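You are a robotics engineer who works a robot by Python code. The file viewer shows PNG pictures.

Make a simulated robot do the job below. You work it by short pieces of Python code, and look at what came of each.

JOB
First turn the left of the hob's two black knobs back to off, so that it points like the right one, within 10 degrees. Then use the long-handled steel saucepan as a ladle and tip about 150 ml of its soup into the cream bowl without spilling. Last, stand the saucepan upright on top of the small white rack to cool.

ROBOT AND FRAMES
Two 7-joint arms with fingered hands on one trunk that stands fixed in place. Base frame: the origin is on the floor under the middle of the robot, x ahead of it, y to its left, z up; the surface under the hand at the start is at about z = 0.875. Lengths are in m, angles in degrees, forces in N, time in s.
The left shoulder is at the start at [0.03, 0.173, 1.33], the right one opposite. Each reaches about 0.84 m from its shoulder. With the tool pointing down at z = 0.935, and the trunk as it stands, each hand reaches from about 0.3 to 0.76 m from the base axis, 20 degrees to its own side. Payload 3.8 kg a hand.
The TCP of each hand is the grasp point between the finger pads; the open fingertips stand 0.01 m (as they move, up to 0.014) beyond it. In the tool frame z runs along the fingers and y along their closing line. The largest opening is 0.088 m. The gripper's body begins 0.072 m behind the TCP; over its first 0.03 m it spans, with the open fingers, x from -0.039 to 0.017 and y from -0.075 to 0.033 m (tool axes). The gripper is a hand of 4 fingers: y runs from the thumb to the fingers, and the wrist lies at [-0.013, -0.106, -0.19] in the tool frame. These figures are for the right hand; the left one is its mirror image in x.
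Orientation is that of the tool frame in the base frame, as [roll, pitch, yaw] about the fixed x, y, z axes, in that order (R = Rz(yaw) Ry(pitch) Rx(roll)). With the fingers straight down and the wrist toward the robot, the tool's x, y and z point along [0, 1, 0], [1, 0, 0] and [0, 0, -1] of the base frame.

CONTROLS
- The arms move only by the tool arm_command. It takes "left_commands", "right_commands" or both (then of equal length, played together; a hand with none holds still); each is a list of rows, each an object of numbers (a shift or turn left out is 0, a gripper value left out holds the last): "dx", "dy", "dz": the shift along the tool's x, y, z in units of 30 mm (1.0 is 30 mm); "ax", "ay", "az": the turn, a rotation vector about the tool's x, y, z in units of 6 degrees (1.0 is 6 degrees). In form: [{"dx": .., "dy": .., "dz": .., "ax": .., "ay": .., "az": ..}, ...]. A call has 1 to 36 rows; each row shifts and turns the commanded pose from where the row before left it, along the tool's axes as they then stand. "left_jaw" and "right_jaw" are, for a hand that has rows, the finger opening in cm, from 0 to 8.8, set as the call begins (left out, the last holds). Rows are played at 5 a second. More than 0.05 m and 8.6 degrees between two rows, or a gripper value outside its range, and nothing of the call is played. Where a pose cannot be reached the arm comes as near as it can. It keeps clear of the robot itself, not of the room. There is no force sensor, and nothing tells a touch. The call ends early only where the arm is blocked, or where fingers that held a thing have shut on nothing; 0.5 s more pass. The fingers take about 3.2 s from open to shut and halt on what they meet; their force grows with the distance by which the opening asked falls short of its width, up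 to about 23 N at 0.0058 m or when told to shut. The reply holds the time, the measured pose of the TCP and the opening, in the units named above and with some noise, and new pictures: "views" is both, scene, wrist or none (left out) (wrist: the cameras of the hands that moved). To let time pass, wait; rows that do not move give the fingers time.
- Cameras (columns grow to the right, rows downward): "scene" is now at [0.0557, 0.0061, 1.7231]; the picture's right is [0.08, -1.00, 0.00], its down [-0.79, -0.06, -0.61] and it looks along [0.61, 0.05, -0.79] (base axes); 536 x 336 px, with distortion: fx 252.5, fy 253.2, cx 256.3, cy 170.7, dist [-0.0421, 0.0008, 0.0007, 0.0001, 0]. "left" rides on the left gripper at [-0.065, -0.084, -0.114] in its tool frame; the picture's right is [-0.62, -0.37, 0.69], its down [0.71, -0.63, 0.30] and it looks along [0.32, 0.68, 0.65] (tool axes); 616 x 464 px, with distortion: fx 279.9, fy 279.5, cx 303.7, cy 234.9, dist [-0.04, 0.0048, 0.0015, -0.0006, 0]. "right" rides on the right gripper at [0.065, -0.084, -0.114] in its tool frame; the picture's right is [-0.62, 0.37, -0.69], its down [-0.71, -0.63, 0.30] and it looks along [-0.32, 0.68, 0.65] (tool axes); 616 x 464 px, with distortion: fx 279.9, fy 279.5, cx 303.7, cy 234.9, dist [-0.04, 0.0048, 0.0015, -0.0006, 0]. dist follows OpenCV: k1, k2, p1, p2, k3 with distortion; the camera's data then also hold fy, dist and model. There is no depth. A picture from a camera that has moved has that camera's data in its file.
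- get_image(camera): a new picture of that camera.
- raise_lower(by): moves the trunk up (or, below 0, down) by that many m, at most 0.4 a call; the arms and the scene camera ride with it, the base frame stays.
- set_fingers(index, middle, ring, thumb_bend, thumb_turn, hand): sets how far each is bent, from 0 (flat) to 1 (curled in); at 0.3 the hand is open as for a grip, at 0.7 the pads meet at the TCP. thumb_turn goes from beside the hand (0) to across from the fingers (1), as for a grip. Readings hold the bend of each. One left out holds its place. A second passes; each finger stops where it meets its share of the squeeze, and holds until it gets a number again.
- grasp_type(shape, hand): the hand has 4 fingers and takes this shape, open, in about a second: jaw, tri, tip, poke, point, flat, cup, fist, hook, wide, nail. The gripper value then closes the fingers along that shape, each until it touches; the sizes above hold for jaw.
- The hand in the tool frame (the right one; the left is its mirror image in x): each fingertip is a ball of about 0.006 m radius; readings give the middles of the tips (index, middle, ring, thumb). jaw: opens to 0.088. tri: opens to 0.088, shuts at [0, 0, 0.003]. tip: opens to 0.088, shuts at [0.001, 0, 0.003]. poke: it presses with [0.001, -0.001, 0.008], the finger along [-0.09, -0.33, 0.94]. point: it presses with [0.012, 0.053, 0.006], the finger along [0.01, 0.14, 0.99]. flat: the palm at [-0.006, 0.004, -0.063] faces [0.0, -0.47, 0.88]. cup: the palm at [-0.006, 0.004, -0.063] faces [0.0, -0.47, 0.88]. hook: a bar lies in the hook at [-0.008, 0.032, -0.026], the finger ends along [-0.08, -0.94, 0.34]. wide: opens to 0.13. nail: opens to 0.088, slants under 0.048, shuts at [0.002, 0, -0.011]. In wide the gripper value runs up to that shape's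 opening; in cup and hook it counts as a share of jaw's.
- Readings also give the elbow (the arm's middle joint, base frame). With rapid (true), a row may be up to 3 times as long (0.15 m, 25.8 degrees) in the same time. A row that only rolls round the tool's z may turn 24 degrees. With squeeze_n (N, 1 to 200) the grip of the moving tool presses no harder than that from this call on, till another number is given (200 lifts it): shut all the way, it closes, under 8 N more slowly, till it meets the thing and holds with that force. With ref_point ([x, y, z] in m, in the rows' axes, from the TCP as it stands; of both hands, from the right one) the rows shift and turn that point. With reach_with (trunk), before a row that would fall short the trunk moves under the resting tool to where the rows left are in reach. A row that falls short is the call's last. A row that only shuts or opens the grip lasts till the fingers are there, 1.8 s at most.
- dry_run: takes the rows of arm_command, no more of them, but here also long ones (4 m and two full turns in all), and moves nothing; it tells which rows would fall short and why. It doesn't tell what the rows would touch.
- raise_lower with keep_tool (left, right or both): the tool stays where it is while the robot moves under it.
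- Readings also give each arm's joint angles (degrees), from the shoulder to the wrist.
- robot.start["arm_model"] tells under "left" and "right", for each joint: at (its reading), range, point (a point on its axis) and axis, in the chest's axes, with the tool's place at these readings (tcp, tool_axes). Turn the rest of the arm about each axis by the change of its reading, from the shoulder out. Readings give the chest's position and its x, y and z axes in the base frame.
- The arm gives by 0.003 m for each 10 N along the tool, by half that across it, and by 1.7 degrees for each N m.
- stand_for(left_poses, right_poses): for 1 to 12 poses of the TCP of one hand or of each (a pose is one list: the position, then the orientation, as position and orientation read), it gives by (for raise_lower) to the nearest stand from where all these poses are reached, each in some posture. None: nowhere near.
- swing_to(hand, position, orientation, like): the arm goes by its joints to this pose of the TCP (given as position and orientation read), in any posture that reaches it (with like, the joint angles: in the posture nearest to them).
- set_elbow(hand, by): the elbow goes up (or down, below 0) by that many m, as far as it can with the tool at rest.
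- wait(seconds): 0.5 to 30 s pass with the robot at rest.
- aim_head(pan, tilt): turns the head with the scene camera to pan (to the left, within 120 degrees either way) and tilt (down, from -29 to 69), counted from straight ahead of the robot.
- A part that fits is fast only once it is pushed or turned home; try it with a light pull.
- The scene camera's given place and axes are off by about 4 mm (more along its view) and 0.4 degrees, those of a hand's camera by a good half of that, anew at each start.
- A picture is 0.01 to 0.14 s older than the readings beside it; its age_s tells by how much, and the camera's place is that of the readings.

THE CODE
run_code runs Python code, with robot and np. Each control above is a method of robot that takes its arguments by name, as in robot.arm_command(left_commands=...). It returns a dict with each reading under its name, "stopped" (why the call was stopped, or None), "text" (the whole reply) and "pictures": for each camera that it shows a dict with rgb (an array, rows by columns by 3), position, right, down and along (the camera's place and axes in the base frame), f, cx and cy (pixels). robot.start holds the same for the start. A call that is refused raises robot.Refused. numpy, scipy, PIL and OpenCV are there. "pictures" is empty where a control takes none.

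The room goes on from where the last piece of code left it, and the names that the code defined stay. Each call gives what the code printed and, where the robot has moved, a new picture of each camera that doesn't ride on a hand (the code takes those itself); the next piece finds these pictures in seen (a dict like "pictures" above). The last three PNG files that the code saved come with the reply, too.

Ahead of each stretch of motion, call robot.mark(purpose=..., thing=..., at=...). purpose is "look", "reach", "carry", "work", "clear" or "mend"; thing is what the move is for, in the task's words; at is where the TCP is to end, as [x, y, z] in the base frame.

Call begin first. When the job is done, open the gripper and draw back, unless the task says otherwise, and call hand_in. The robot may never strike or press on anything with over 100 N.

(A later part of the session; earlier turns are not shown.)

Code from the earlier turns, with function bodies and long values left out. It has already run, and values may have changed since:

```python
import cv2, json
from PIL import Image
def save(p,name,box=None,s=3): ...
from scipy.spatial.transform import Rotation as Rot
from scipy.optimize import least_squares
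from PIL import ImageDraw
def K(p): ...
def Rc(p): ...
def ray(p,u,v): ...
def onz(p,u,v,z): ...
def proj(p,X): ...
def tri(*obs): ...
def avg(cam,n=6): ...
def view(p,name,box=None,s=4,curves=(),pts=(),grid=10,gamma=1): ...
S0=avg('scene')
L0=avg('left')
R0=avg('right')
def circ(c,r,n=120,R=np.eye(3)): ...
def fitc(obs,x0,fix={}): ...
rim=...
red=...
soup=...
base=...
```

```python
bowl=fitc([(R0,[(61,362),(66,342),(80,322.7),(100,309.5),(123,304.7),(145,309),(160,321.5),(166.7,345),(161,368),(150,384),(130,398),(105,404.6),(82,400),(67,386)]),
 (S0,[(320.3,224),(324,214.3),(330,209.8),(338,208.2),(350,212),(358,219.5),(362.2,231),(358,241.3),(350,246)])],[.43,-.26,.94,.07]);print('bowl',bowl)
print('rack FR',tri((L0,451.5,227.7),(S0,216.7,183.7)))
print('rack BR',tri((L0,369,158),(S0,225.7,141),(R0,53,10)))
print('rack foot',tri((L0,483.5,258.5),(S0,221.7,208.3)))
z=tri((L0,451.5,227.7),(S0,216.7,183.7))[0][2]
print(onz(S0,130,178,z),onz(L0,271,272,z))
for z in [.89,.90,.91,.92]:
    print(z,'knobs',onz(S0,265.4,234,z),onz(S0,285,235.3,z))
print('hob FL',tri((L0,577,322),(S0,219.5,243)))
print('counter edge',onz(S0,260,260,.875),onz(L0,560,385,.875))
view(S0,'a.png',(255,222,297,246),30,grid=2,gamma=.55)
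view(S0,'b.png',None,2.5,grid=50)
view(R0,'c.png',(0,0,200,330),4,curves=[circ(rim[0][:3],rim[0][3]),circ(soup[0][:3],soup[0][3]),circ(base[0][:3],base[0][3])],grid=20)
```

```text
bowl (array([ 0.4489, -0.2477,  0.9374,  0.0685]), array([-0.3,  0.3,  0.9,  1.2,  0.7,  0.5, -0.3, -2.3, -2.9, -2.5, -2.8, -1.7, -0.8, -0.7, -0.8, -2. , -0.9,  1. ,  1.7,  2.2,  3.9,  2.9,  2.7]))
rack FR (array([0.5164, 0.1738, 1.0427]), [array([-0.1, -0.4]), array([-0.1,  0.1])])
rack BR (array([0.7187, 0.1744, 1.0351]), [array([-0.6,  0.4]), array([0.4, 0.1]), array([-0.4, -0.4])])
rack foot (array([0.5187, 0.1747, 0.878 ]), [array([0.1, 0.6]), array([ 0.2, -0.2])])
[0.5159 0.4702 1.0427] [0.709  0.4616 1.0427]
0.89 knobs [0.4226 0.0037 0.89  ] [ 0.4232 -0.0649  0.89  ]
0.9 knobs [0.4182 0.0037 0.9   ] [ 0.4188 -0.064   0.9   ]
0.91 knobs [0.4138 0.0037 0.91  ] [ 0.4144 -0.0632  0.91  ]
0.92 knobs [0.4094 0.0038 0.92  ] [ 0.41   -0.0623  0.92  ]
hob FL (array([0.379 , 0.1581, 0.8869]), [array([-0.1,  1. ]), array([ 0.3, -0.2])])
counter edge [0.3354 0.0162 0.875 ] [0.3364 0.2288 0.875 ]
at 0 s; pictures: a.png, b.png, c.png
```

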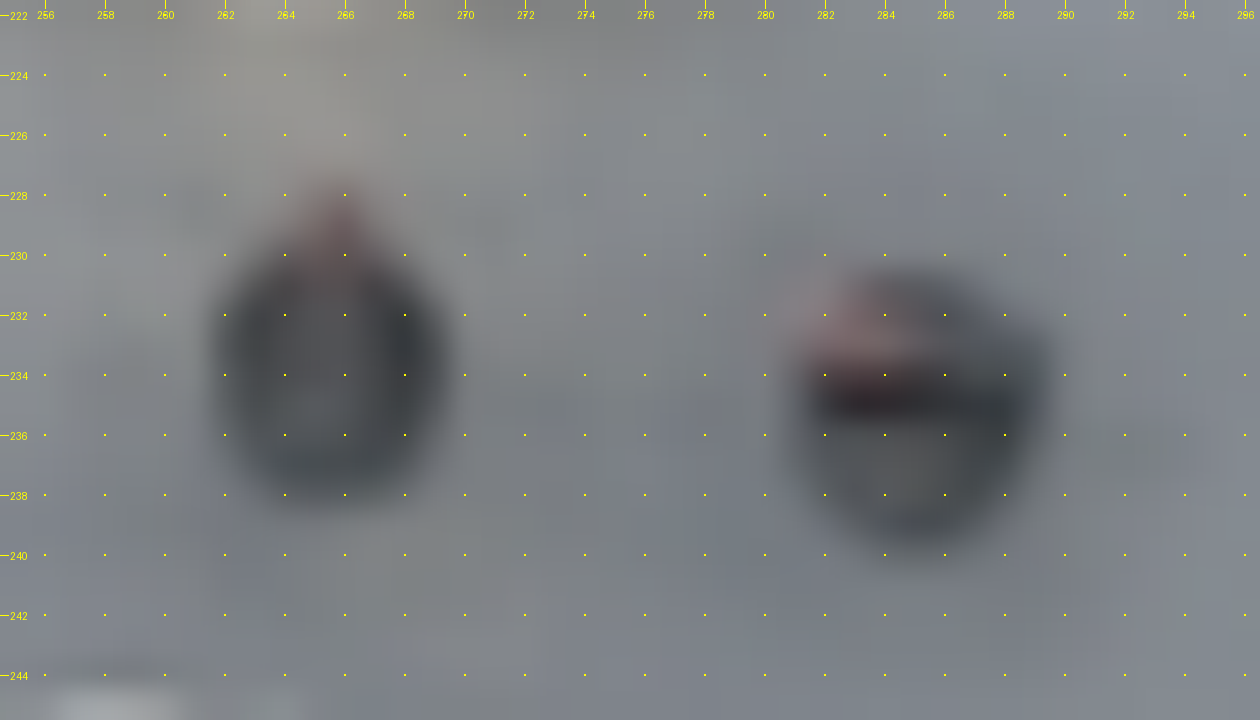

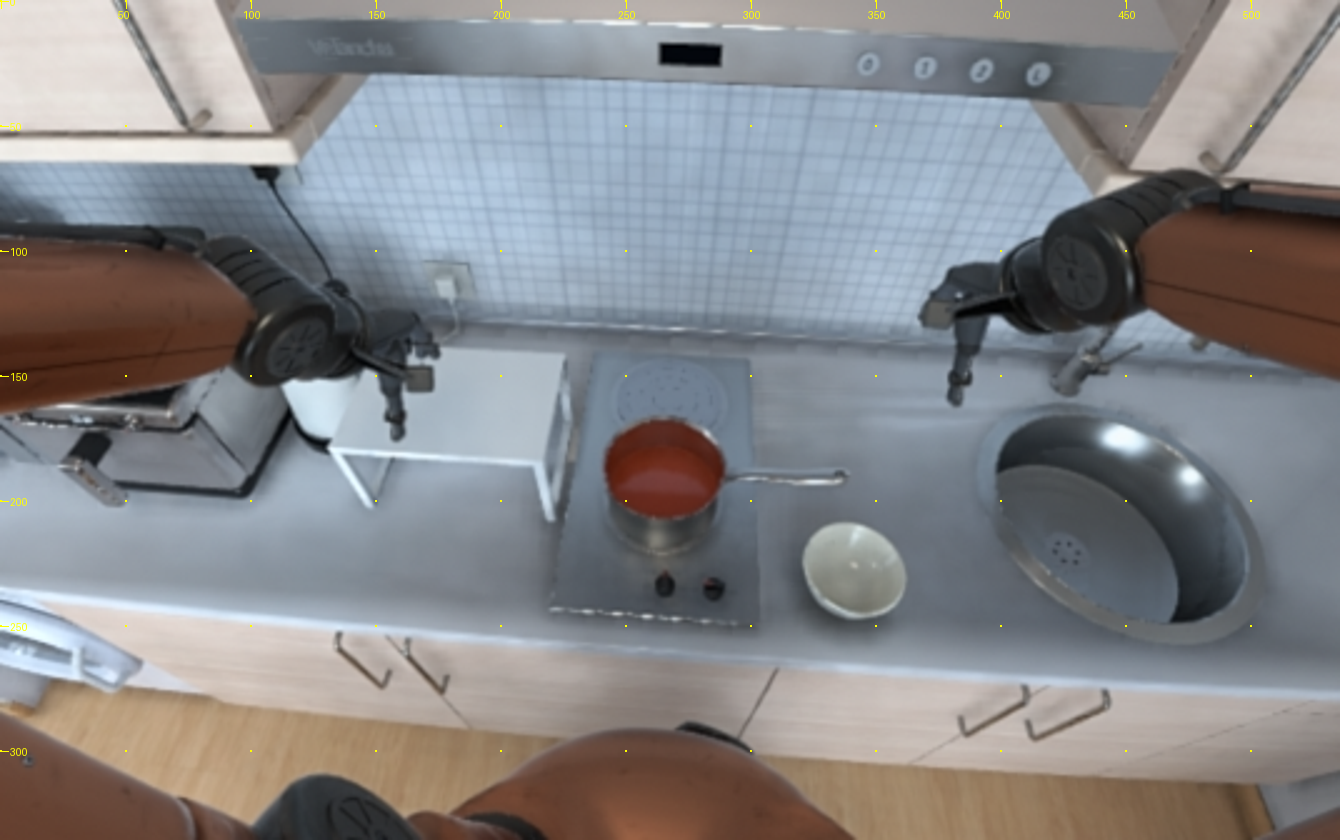

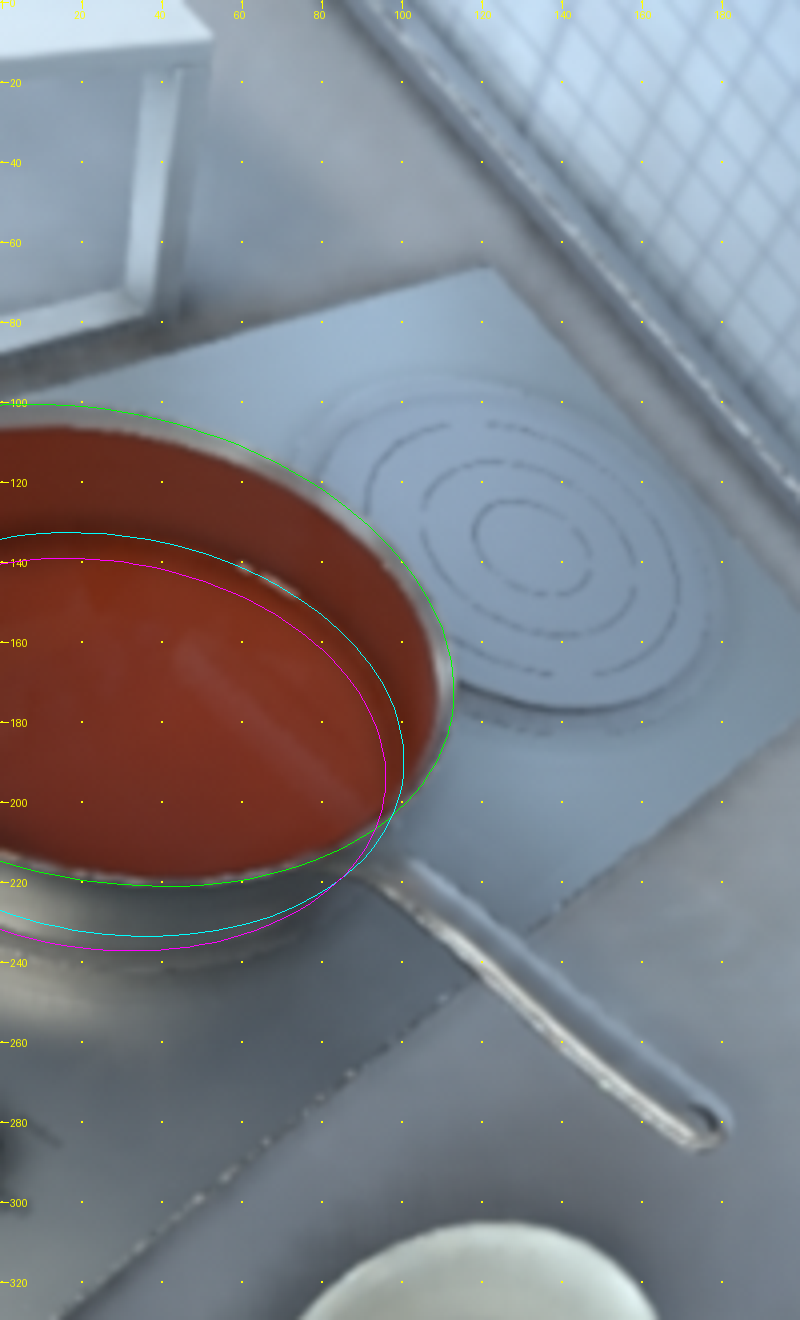

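```python
from scipy.spatial.transform import Slerp
from scipy.interpolate import CubicSpline, PchipInterpolator
def Rz(a): return Rot.from_euler('z',a,degrees=True).as_matrix()
def Ry(a): return Rot.from_euler('y',a,degrees=True).as_matrix()
def Rx(a): return Rot.from_euler('x',a,degrees=True).as_matrix()
RD=np.array([[0,1,0],[1,0,0],[0,0,-1.]]).T
def meas(r,h): return np.array(r[h+'_position']),Rot.from_euler('xyz',r[h+'_orientation'],degrees=True).as_matrix()
cmd={h:meas(robot.start,h) for h in ['left','right']}
last=robot.start
def rows_of(p0,poses):
    out=[];p,R=p0
    for q,Q in poses:
        d=R.T@(q-p)/.03; a=np.degrees(Rot.from_matrix(R.T@Q).as_rotvec())/6
        out.append(dict(zip(['dx','dy','dz','ax','ay','az'],[float(v) for v in np.r_[d,a]]))); p,R=q,Q
    return out
def ease(n,a=.3):
    t=np.arange(1,n+1)/n; v=1/(1-a)
    return np.where(t<a,v*t*t/(2*a),np.where(t>1-a,1-v*(1-t)**2/(2*a),v*(t-a/2)))
def sm(x): x=np.clip(x,0,1); return x*x*(3-2*x)
def rint(A,B,s): return A@Rot.from_rotvec(Rot.from_matrix(A.T@B).as_rotvec()*s).as_matrix()
def bez(P,s):
    P=[np.array(p,float) for p in P]
    while len(P)>1: P=[a*(1-s)+b*s for a,b in zip(P[:-1],P[1:])]
    return P[0]
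def path(p0,p1,n,via=(),rend=1.,a=.3):
    P=[p0[0],*via,p1[0]]; u=np.linspace(0,1,200); X=np.array([bez(P,s) for s in u])
    L=np.r_[0,np.cumsum(np.linalg.norm(np.diff(X,axis=0),axis=1))]+u*1e-9; L/=L[-1]
    return [(bez(P,np.interp(s,L,u)),rint(p0[1],p1[1],min(1,s/rend))) for s in ease(n,a)]
def mx(rows): 
    A=np.array([list(r.values()) for r in rows]); return round(np.linalg.norm(A[:,:3],axis=1).max()*.03,4),round(np.linalg.norm(A[:,3:],axis=1).max()*6,2)
def rep(r,hs):
    print('t',r['time'],'stopped',r['stopped'])
    for h in hs:
        p,R=meas(r,h); print(h,p,r[h+'_orientation'],'err mm',np.round((p-cmd[h][0])*1e3,1),'deg',np.round(np.degrees(Rot.from_matrix(R@cmd[h][1].T).as_rotvec()),1),'w',r[h+'_grip_width'],r[h+'_shape'],r[h+'_bend'],'\n tips',r[h+'_fingertips'],'\n q',r[h+'_joint angles'],'elbow',r[h+'_elbow'])
def go(left=None,right=None,**kw):
    global last
    a={};hs=[]
    for h,P in (('left',left),('right',right)):
        if P is not None: a[h+'_commands']=rows_of(cmd[h],P);hs.append(h)
    r=robot.arm_command(**a,**kw); last=r
    for h,P in (('left',left),('right',right)):
        if P is not None: cmd[h]=P[-1]
    if r['stopped']: print(r['text'])
    rep(r,hs); return r
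def dry(h,P,p0=None):
    rows=rows_of(cmd[h],P); r=robot.dry_run(**{h+'_commands':rows}); print(mx(rows),r['text']); return r
knob=np.array([.419,.004,.905])
RK0=Rz(-90)@RD
hov=(knob+[-.004,0,.05],RK0)
P1=path(cmd['left'],hov,17,via=[[.40,.02,1.12]],rend=.93)
dry('left',P1)
dry('left',P1+[(knob,RK0)]+[(knob,Rz(a)@RK0) for a in range(10,101,10)])
```

```text
(np.float64(0.0351), np.float64(8.11)) every row is in reach
left fingertips at the last pose, as now bent (base frame): [[0.411, -0.046, 0.954], [0.425, -0.047, 0.953], [0.439, -0.047, 0.956], [0.416, 0.053, 0.955]]
(np.float64(0.0502), np.float64(10.0)) every row is in reach
left fingertips at the last pose, as now bent (base frame): [[0.469, 0.007, 0.904], [0.467, 0.021, 0.903], [0.465, 0.035, 0.906], [0.37, -0.006, 0.905]]
at 0 s; pictures: scene
```

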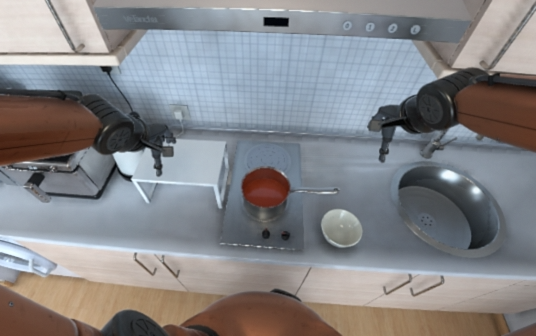

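```python
robot.mark(purpose='reach',thing='left black knob of the hob',at=[float(v) for v in knob])
r=robot.grasp_type(shape='tri',hand='left'); rep(r,['left'])
Ltri=robot.get_image(camera='left')['pictures']['left']
r=go(left=P1,left_jaw=3.2)
L1=avg('left',4);S1=avg('scene',4);R1=avg('right',3); r1=r
view(L1,'a.png',None,2,grid=50)
view(R1,'b.png',None,2,grid=50)
```

```text
t 0.9 stopped None
left [0.4271 0.2492 1.276 ] [-180.0, -0.1, 89.8] err mm [0.  0.1 0. ] deg [0. 0. 0.] w 0.0863 tri [0.31, 0.3, 0.92, 0.3, 0.97] 
 tips [[-0.0069, 0.049, 0.002], [0.0071, 0.05, 0.0033], [0.0213, -0.0074, -0.0417], [-0.0006, -0.0497, 0.0015]] 
 q [51.0, 1.8, 44.6, 128.6, -52.5, 16.3, 33.1] elbow [0.0721, 0.2964, 1.6301]
t 4.8 stopped None
left [0.4169 0.0036 0.9554] [179.9, 0.2, 0.4] err mm [ 1.9 -0.4  0.4] deg [-0.1  0.2  0.4] w 0.0318 tri [0.55, 0.55, 0.95, 0.55, 1.0] 
 tips [[-0.0072, 0.0217, 0.0031], [0.0075, 0.0218, 0.0033], [0.0212, -0.0062, -0.0456], [-0.0001, -0.0229, 0.0024]] 
 q [1.5, 67.4, 1.3, 102.5, -122.1, -18.8, 32.9] elbow [0.3392, 0.212, 1.413]
at 5 s; pictures: scene, a.png, b.png
```

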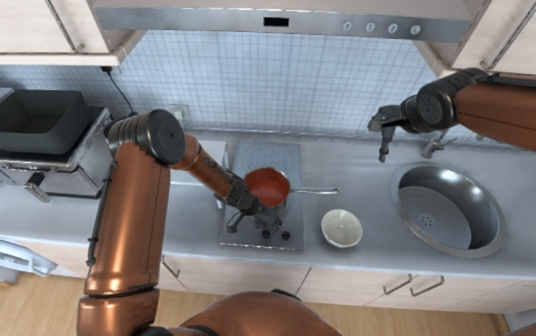

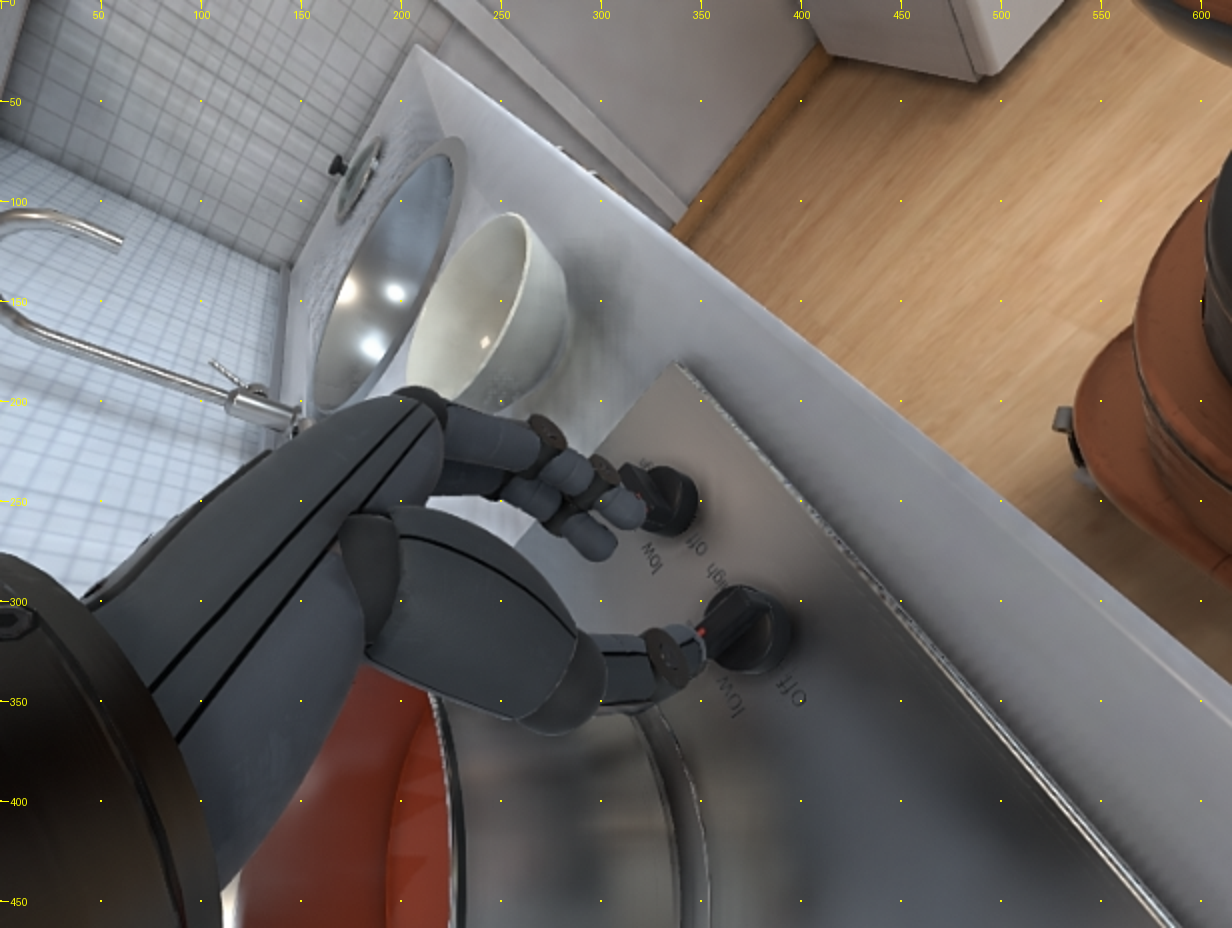

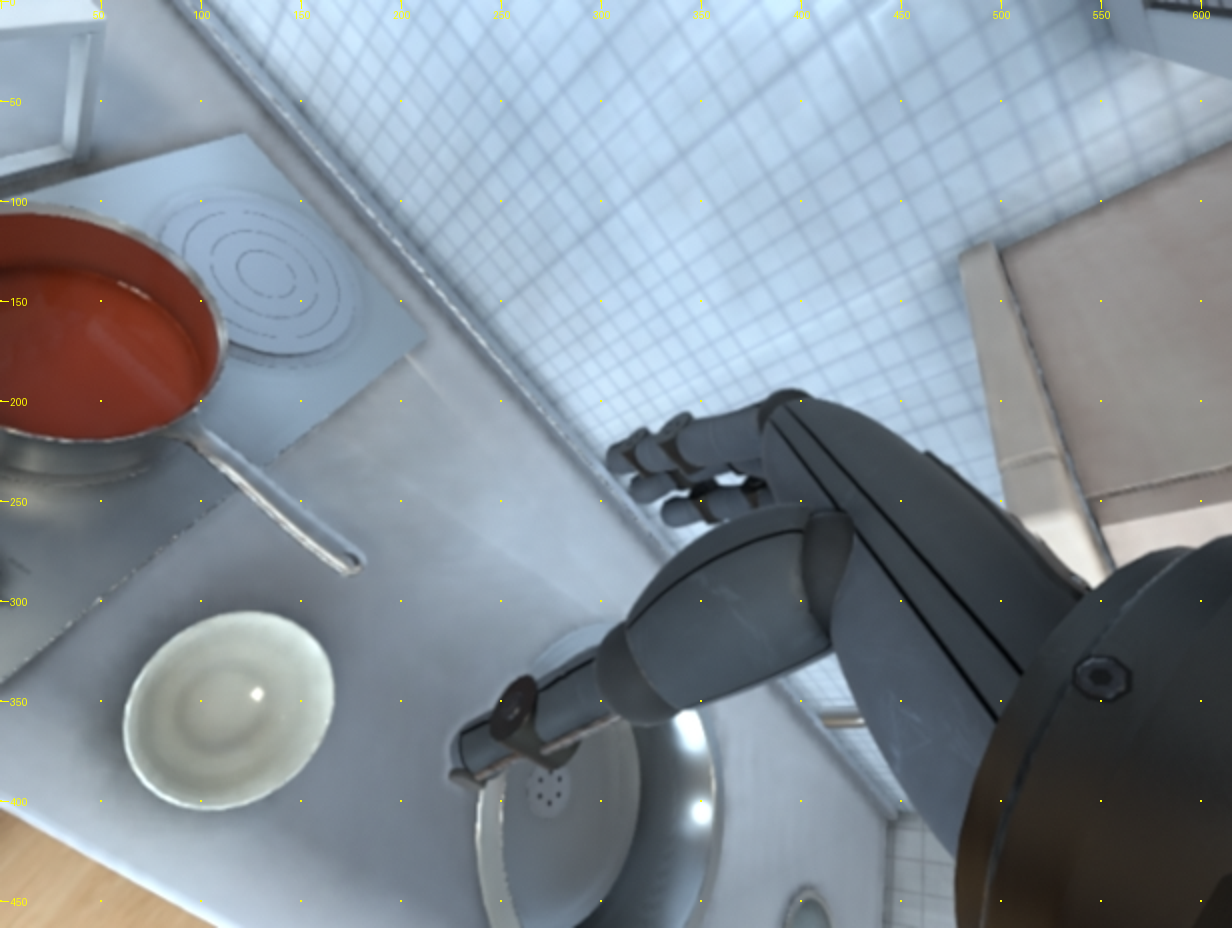

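```python
view(L1,'a.png',(295,220,415,365),8,gamma=.55)
def ortho(p,z,xr,yr,res,name,gamma=.6,step=.01):
    xs=np.arange(xr[1],xr[0],-res);ys=np.arange(yr[1],yr[0],-res)
    Y,X=np.meshgrid(ys,xs);uv=proj(p,np.c_[X.ravel(),Y.ravel(),np.full(X.size,z)]).astype(np.float32)
    a=cv2.remap(p['rgb'],uv[:,0].reshape(X.shape),uv[:,1].reshape(X.shape),cv2.INTER_CUBIC)
    im=Image.fromarray((255*(a/255.)**gamma).astype(np.uint8));d=ImageDraw.Draw(im)
    for x in np.arange(np.ceil(xr[0]/step)*step,xr[1],step):
        d.text((2,(xr[1]-x)/res-5),'%.3f'%x,fill='yellow')
        for y in np.arange(np.ceil(yr[0]/step)*step,yr[1],step):
            u,v=(yr[1]-y)/res,(xr[1]-x)/res; d.ellipse([u-1,v-1,u+1,v+1],fill='yellow'); d.text((u-14,2),'%.3f'%y,fill='yellow')
    im.save(name)
ortho(L1,.91,(.38,.46),(-.095,.04),.00011,'b.png')
print('hob FR',tri((L1,338,180.5),(S0,303.5,249.5)))
view(L1,'c.png',(170,90,370,464),3.5)
```

```text
hob FR (array([ 0.3829, -0.1302,  0.877 ]), [array([ 0.6, -0.3]), array([ 0.1, -0.2])])
at 5 s; pictures: a.png, b.png, c.png
```

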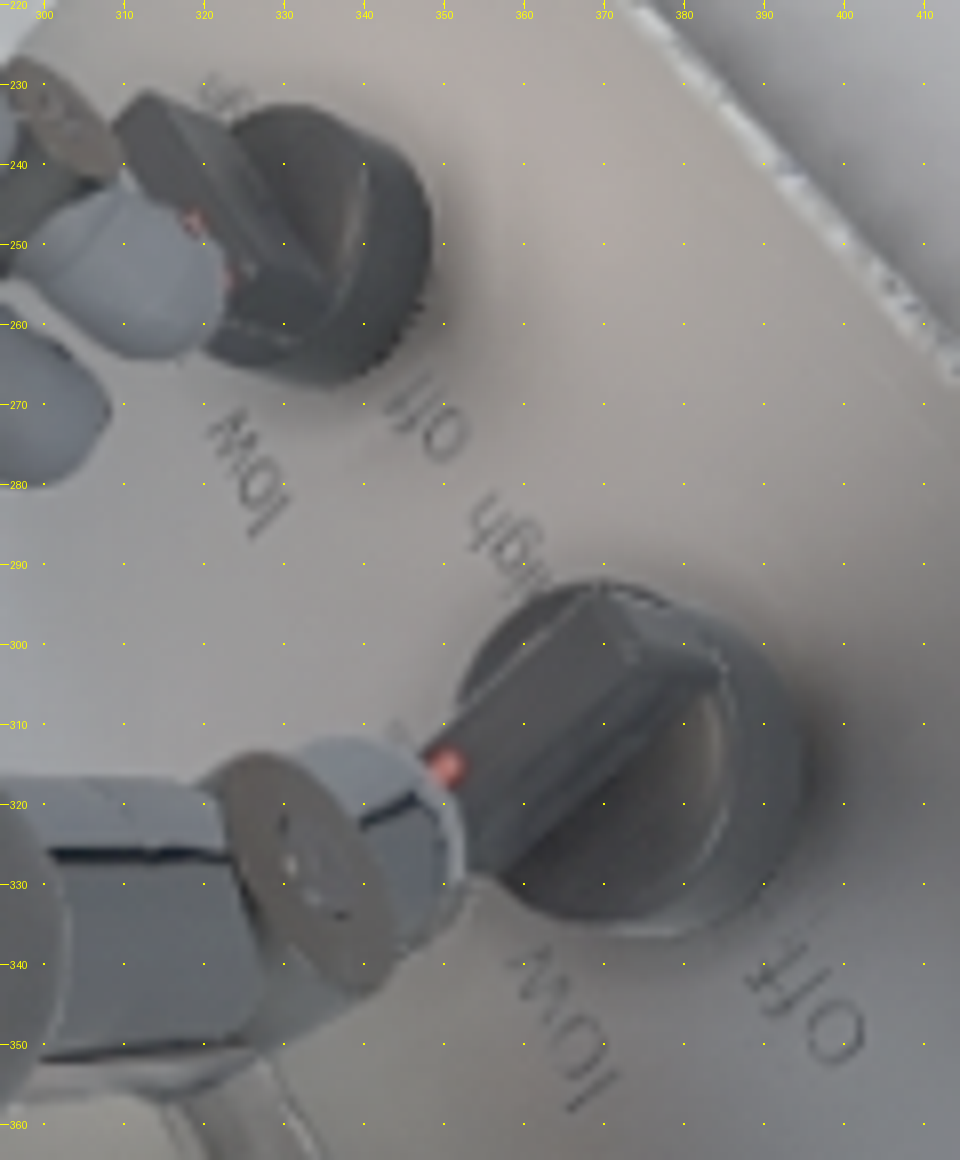

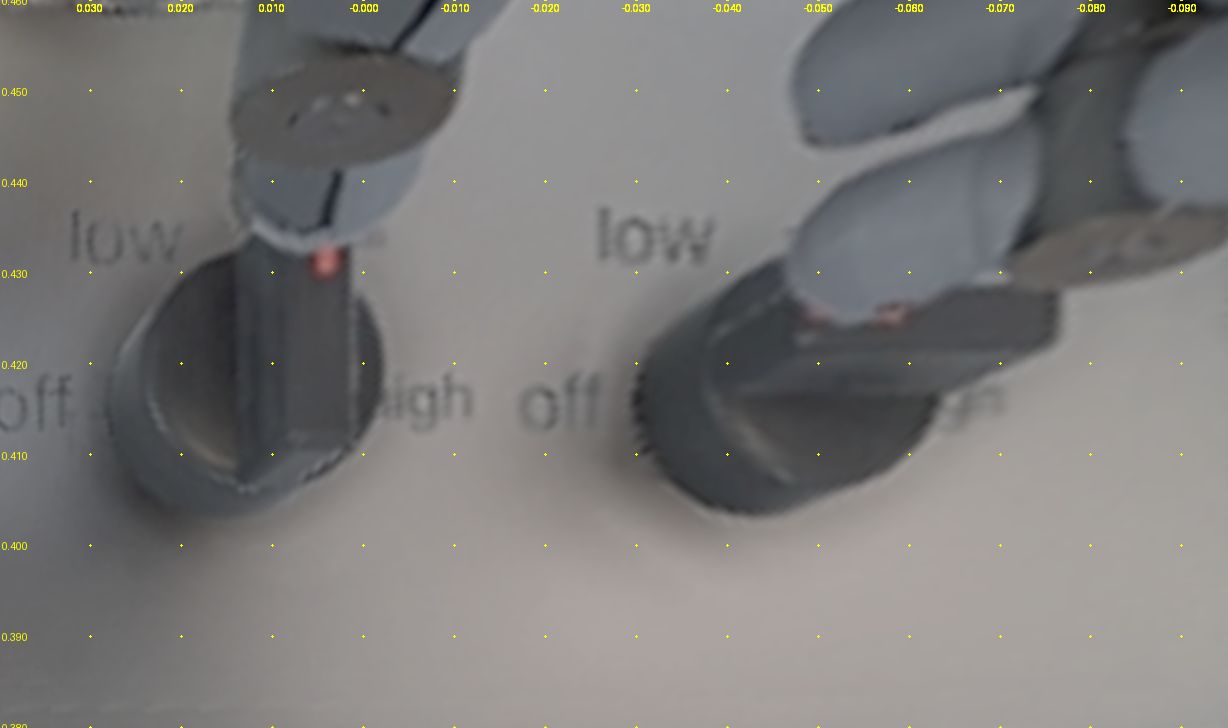

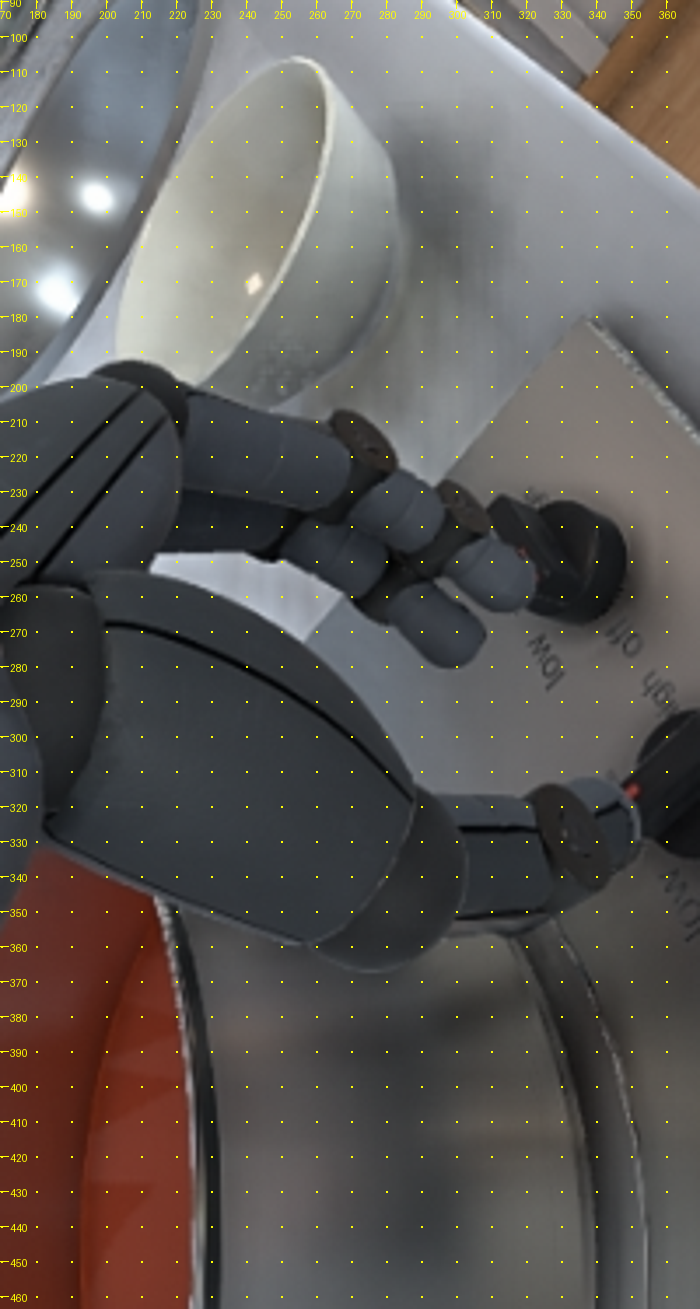

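```python
uv=proj(L1,[.4245,.0047,.91])[0]; print(tri((L1,*uv),(S0,265.5,231.5)))
uv=proj(L1,[.4253,-.0625,.91])[0]; print(tri((L1,*uv),(S0,285.3,232.7)))
def intool(p,pose):
    q=dict(p); t,R=pose
    q['position']=R.T@(np.array(p['position'])-t)
    for k in ['right','down','along']: q[k]=R.T@np.array(p[k])
    return q
def onplane(p,u,v,X0,n):
    d=ray(p,u,v);o=np.array(p['position']);n=np.array(n,float);return o+d*((np.array(X0)-o)@n)/(d@n)
Lt=intool(L1,meas(r1,'left'));print(Lt['position'])
print(proj(Lt,np.array(r1['left_fingertips'])))
for nm,(u,v),x in [('mcp',(210,202),-.019),('pip',(273,216),-.017),('dip',(302,234),-.015)]:
    print(nm,onplane(Lt,u,v,[x,0,0],[1,0,0]),onplane(Lt,u,v,[x+.002,0,0],[1,0,0]))
view(L1,'c.png',(170,330,370,464),6,curves=[circ(rim[0][:3],rim[0][3]),circ(soup[0][:3],soup[0][3]),circ(base[0][:3],base[0][3])])
view(S1,'a.png',(215,160,305,250),10,gamma=.6)
```

```text
(array([0.4245, 0.0039, 0.9082]), [array([ 0.9, -0.6]), array([ 0. , -0.2])])
(array([ 0.4256, -0.0643,  0.9078]), [array([ 0.7, -0.4]), array([ 0. , -0.2])])
[-0.0651 -0.0824 -0.1141]
[[315.6513 254.055 ]
 [300.6136 270.6045]
 [227.8884 311.7827]
 [341.3576 324.5349]]
mcp [-0.019   0.0083 -0.0747] [-0.017   0.0122 -0.0729]
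pip [-0.017   0.0246 -0.0364] [-0.015   0.0291 -0.0332]
dip [-0.015   0.0232 -0.0147] [-0.013   0.0274 -0.0107]
at 5 s; pictures: c.png, a.png
```

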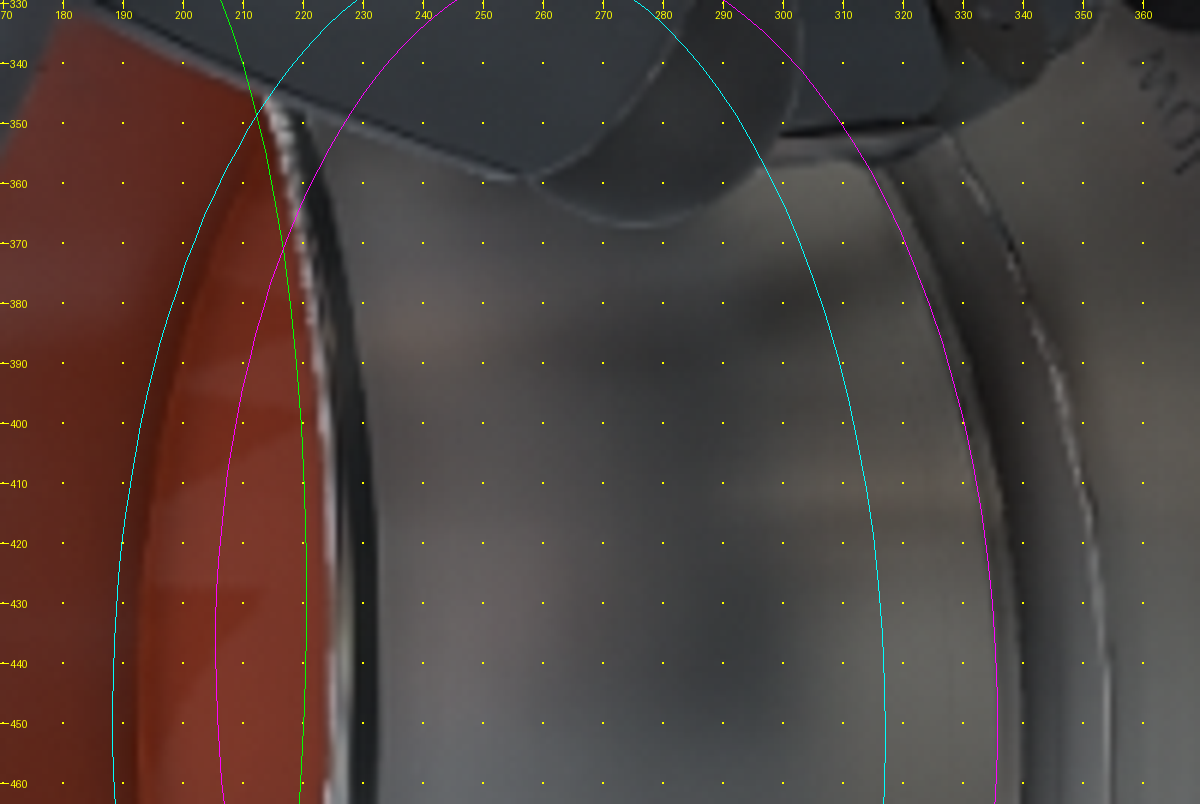

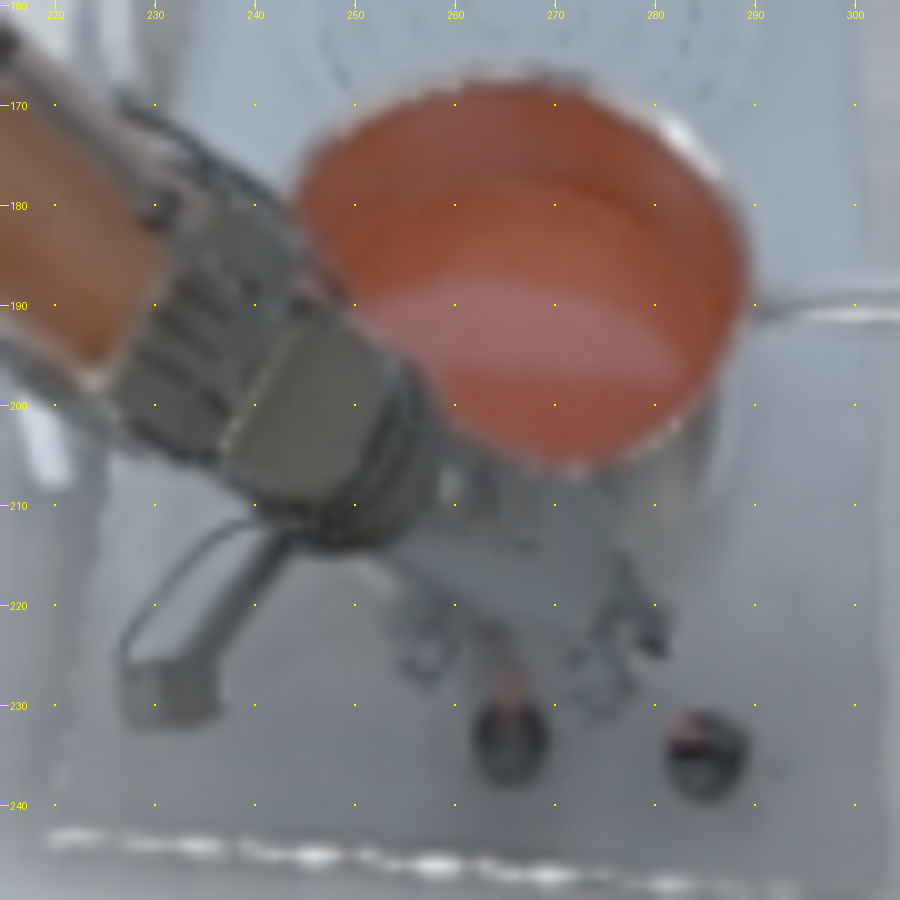

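```python
cmd['left']=(np.array([.4166,.0038,.9553]),meas(last,'left')[1])
knob=np.array([.4241,.004,.908]); RK=Ry(-8)@RK0
P=path(cmd['left'],(knob,RK),6,via=[[.4225,.004,.93]],rend=.6)
r=go(left=P,left_jaw=2.6)
Lx=avg('left',2); view(Lx,'a.png',(240,210,400,370),6,gamma=.55)
r=go(left=[cmd['left']],left_jaw=0,squeeze_n=15)
Lx=avg('left',2); view(Lx,'b.png',(240,210,400,370),6,gamma=.55)
```

```text
t 6.5 stopped None
left [0.4239 0.0046 0.9089] [179.8, -8.1, 0.0] err mm [-0.2  0.6  0.9] deg [-0.2 -0.1 -0. ] w 0.0253 tri [0.58, 0.59, 0.95, 0.59, 1.0] 
 tips [[-0.0064, 0.0199, 0.0044], [0.0069, 0.0185, 0.0028], [0.0211, -0.0059, -0.0472], [0.0003, -0.0191, 0.0022]] 
 q [18.4, 76.5, 17.4, 101.1, -121.3, -1.8, 12.8] elbow [0.3363, 0.2743, 1.339]
t 8.2 stopped None
left [0.4231 0.0029 0.9085] [179.7, -8.0, 0.0] err mm [-1.  -1.1  0.5] deg [-0.3  0.  -0. ] w 0.0019 tri [0.68, 0.69, 0.98, 0.68, 1.0] 
 tips [[-0.007, 0.0073, 0.0043], [0.0077, 0.0086, 0.0026], [0.02, -0.0059, -0.0507], [-0.0007, -0.0078, 0.0024]] 
 q [18.3, 76.5, 17.4, 101.1, -121.3, -1.9, 12.9] elbow [0.3363, 0.278, 1.3388]
at 8 s; pictures: scene, a.png, b.png
```

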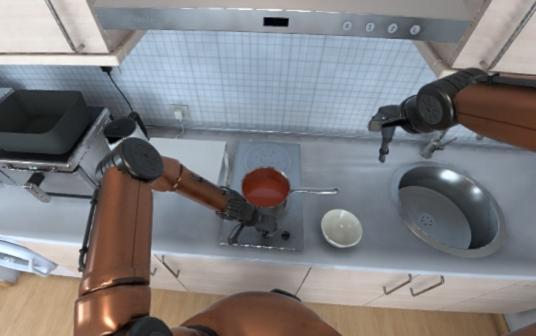

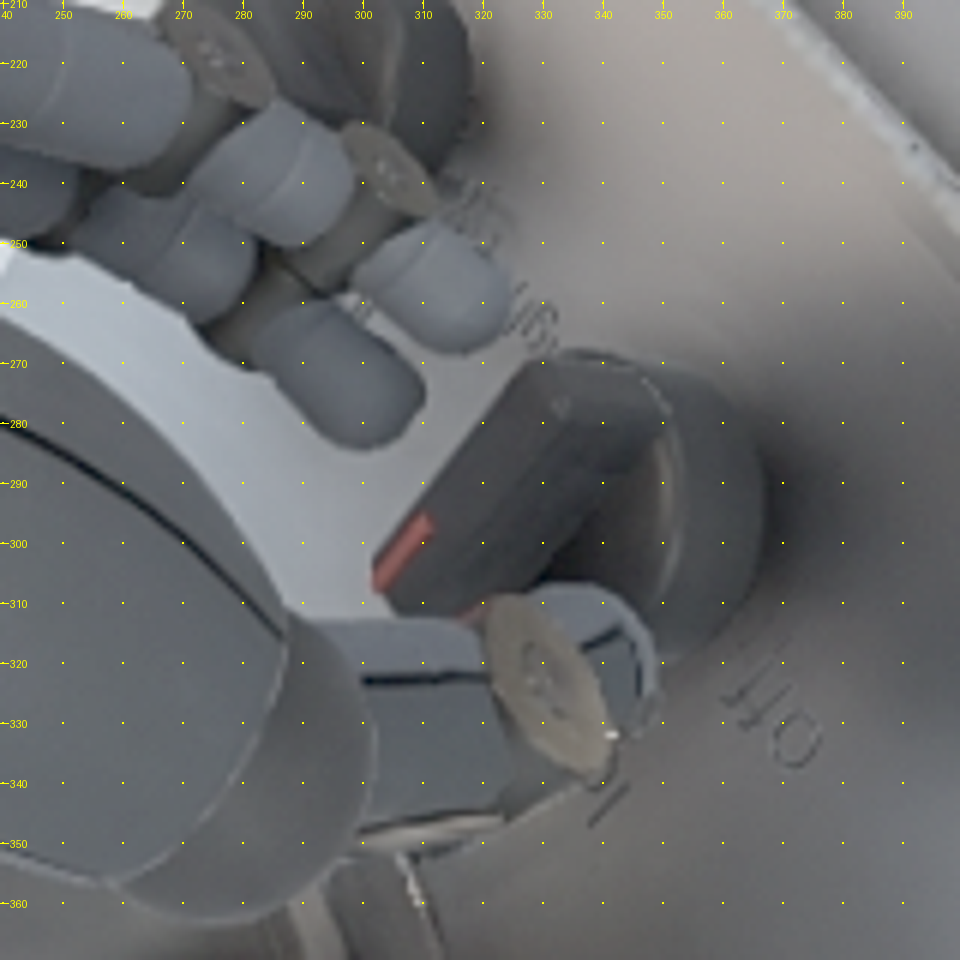

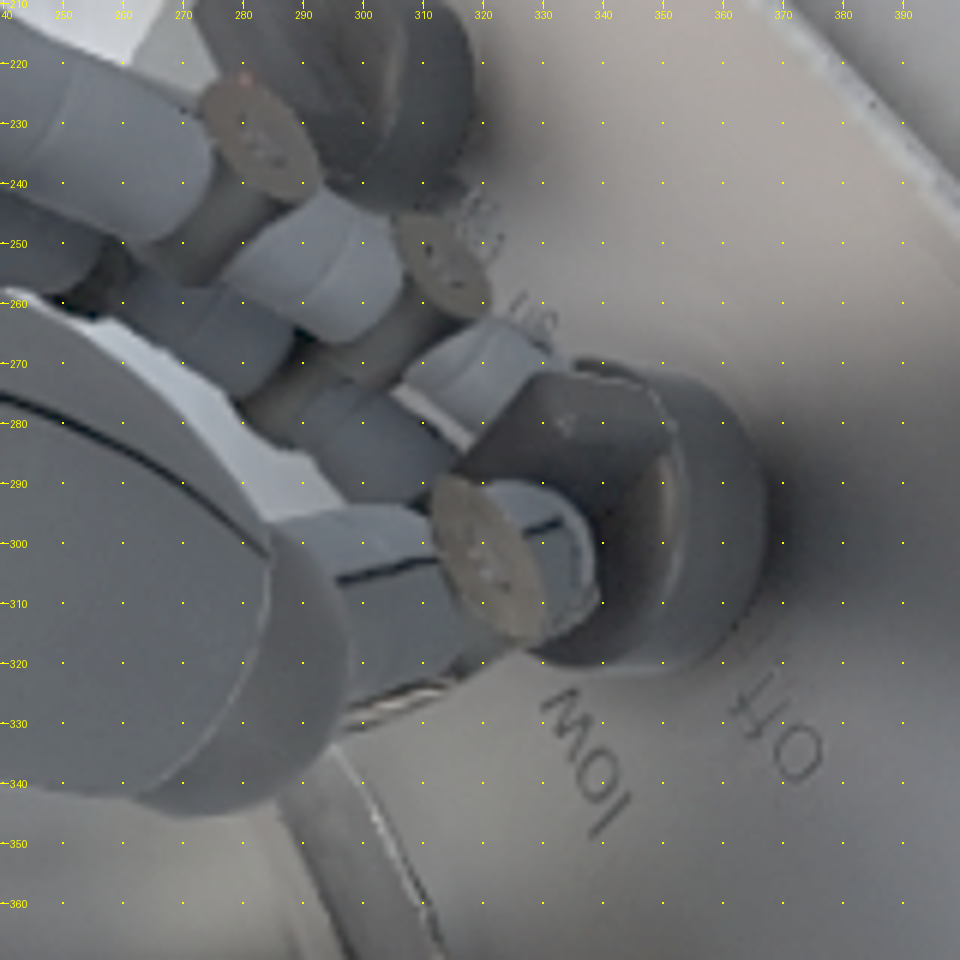

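```python
ax_=np.array([.4242,.003,.908])
P=[(ax_+Rz(91*s)@np.array([-.0004,0,0]),Rz(91*s)@RK) for s in ease(15,.25)]
d=dry('left',P)
robot.mark(purpose='work',thing='left black knob of the hob',at=[float(v) for v in ax_])
r=go(left=P)
L2=avg('left',3);S2=avg('scene',4); r2=r
view(L2,'a.png',None,2,gamma=.7,grid=50)
ortho(L2,.908,(.38,.46),(-.095,.04),.00011,'b.png')
view(S2,'c.png',(215,160,305,260),10,gamma=.6)
```

```text
(np.float64(0.0011), np.float64(8.09)) every row is in reach
left fingertips at the last pose, as now bent (base frame): [[0.431, -0.005, 0.904], [0.431, 0.009, 0.907], [0.417, 0.015, 0.961], [0.416, 0.002, 0.907]]
t 11.5 stopped None
left [0.4253 0.0017 0.9079] [179.6, -7.8, 90.6] err mm [ 1.1 -0.9 -0.1] deg [-0.2 -0.4 -0.5] w 0.0011 tri [0.68, 0.69, 1.0, 0.68, 1.0] 
 tips [[-0.0068, 0.0059, 0.0046], [0.0073, 0.0063, 0.003], [0.0208, -0.0036, -0.0548], [-0.0007, -0.0078, 0.0024]] 
 q [29.9, 101.5, 43.7, 109.9, -156.7, 86.1, 99.7] elbow [0.3121, 0.2697, 1.2035]
at 11 s; pictures: scene, a.png, b.png, c.png
```

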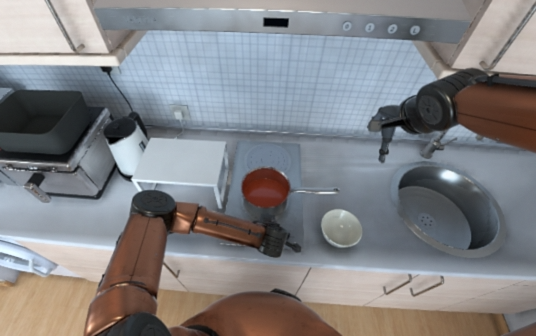

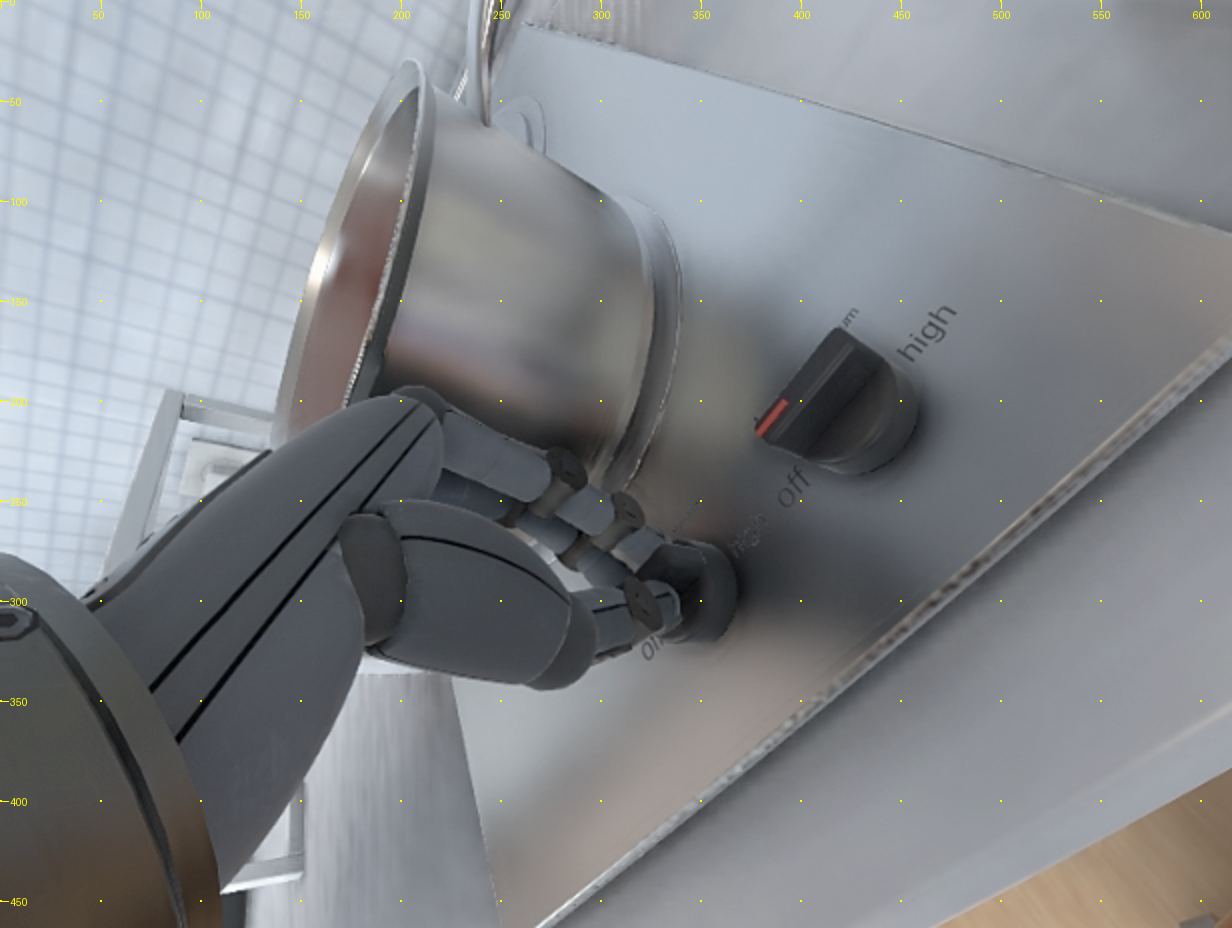

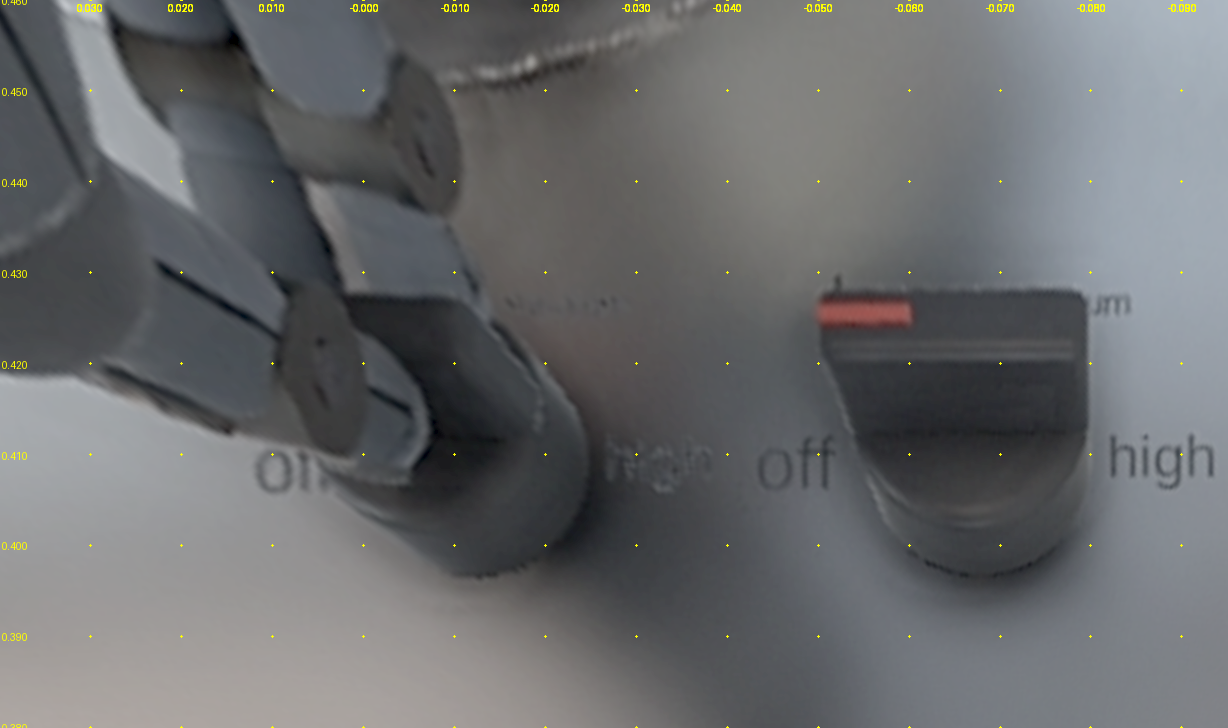

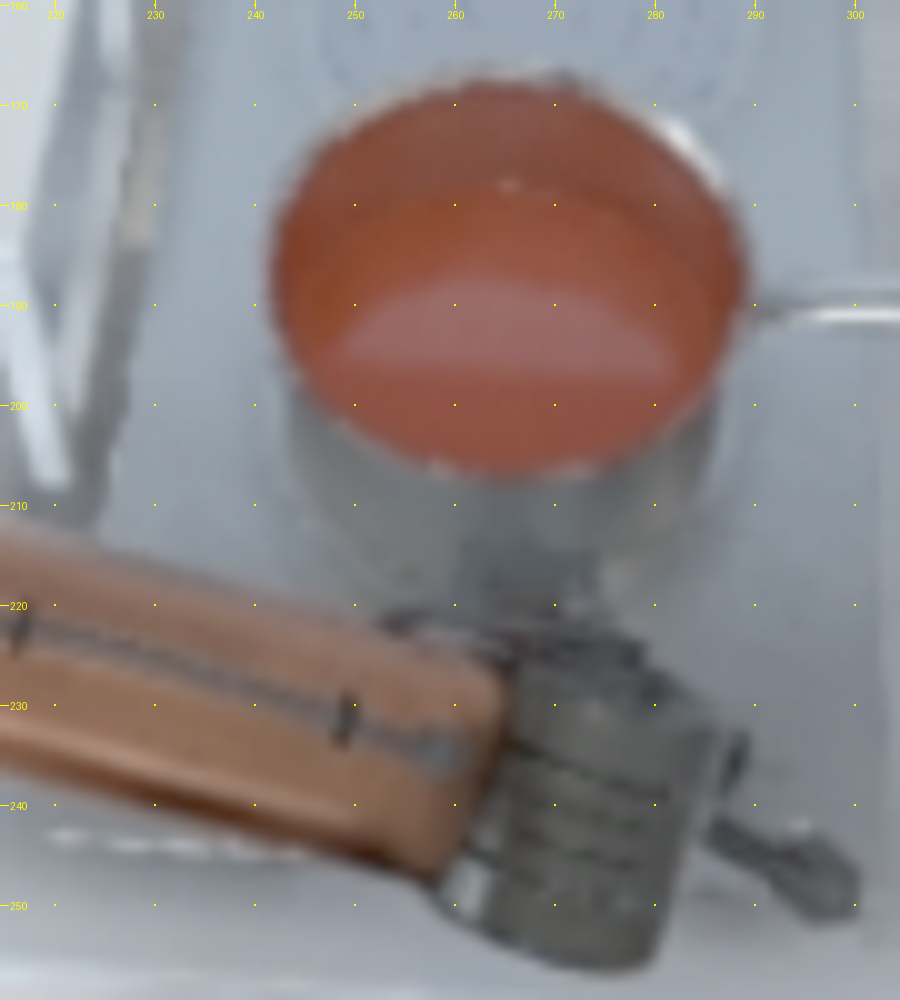

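```python
robot.mark(purpose='clear',thing='left black knob of the hob',at=[.424,.003,.908])
r=go(left=[cmd['left']],left_jaw=2.4)
L3=avg('left',4)
ortho(L3,.908,(.38,.46),(-.095,.04),.00011,'b.png')
view(L3,'a.png',(125,0,350,245),5,curves=[circ(rim[0][:3],rim[0][3]),circ(base[0][:3],base[0][3])])
view(L3,'c.png',(190,0,290,80),12)
```

```text
t 12.8 stopped None
left [0.4241 0.0013 0.9083] [179.9, -7.9, 90.6] err mm [-0.1 -1.3  0.3] deg [-0.1 -0.1 -0.4] w 0.025 tri [0.59, 0.59, 0.95, 0.58, 1.0] 
 tips [[-0.0064, 0.0183, 0.0026], [0.0073, 0.0175, 0.0026], [0.0207, -0.0058, -0.0467], [0.0002, -0.0191, 0.002]] 
 q [29.9, 101.4, 43.6, 110.0, -156.6, 86.2, 99.8] elbow [0.3131, 0.2695, 1.2014]
at 13 s; pictures: scene, b.png, a.png, c.png
```

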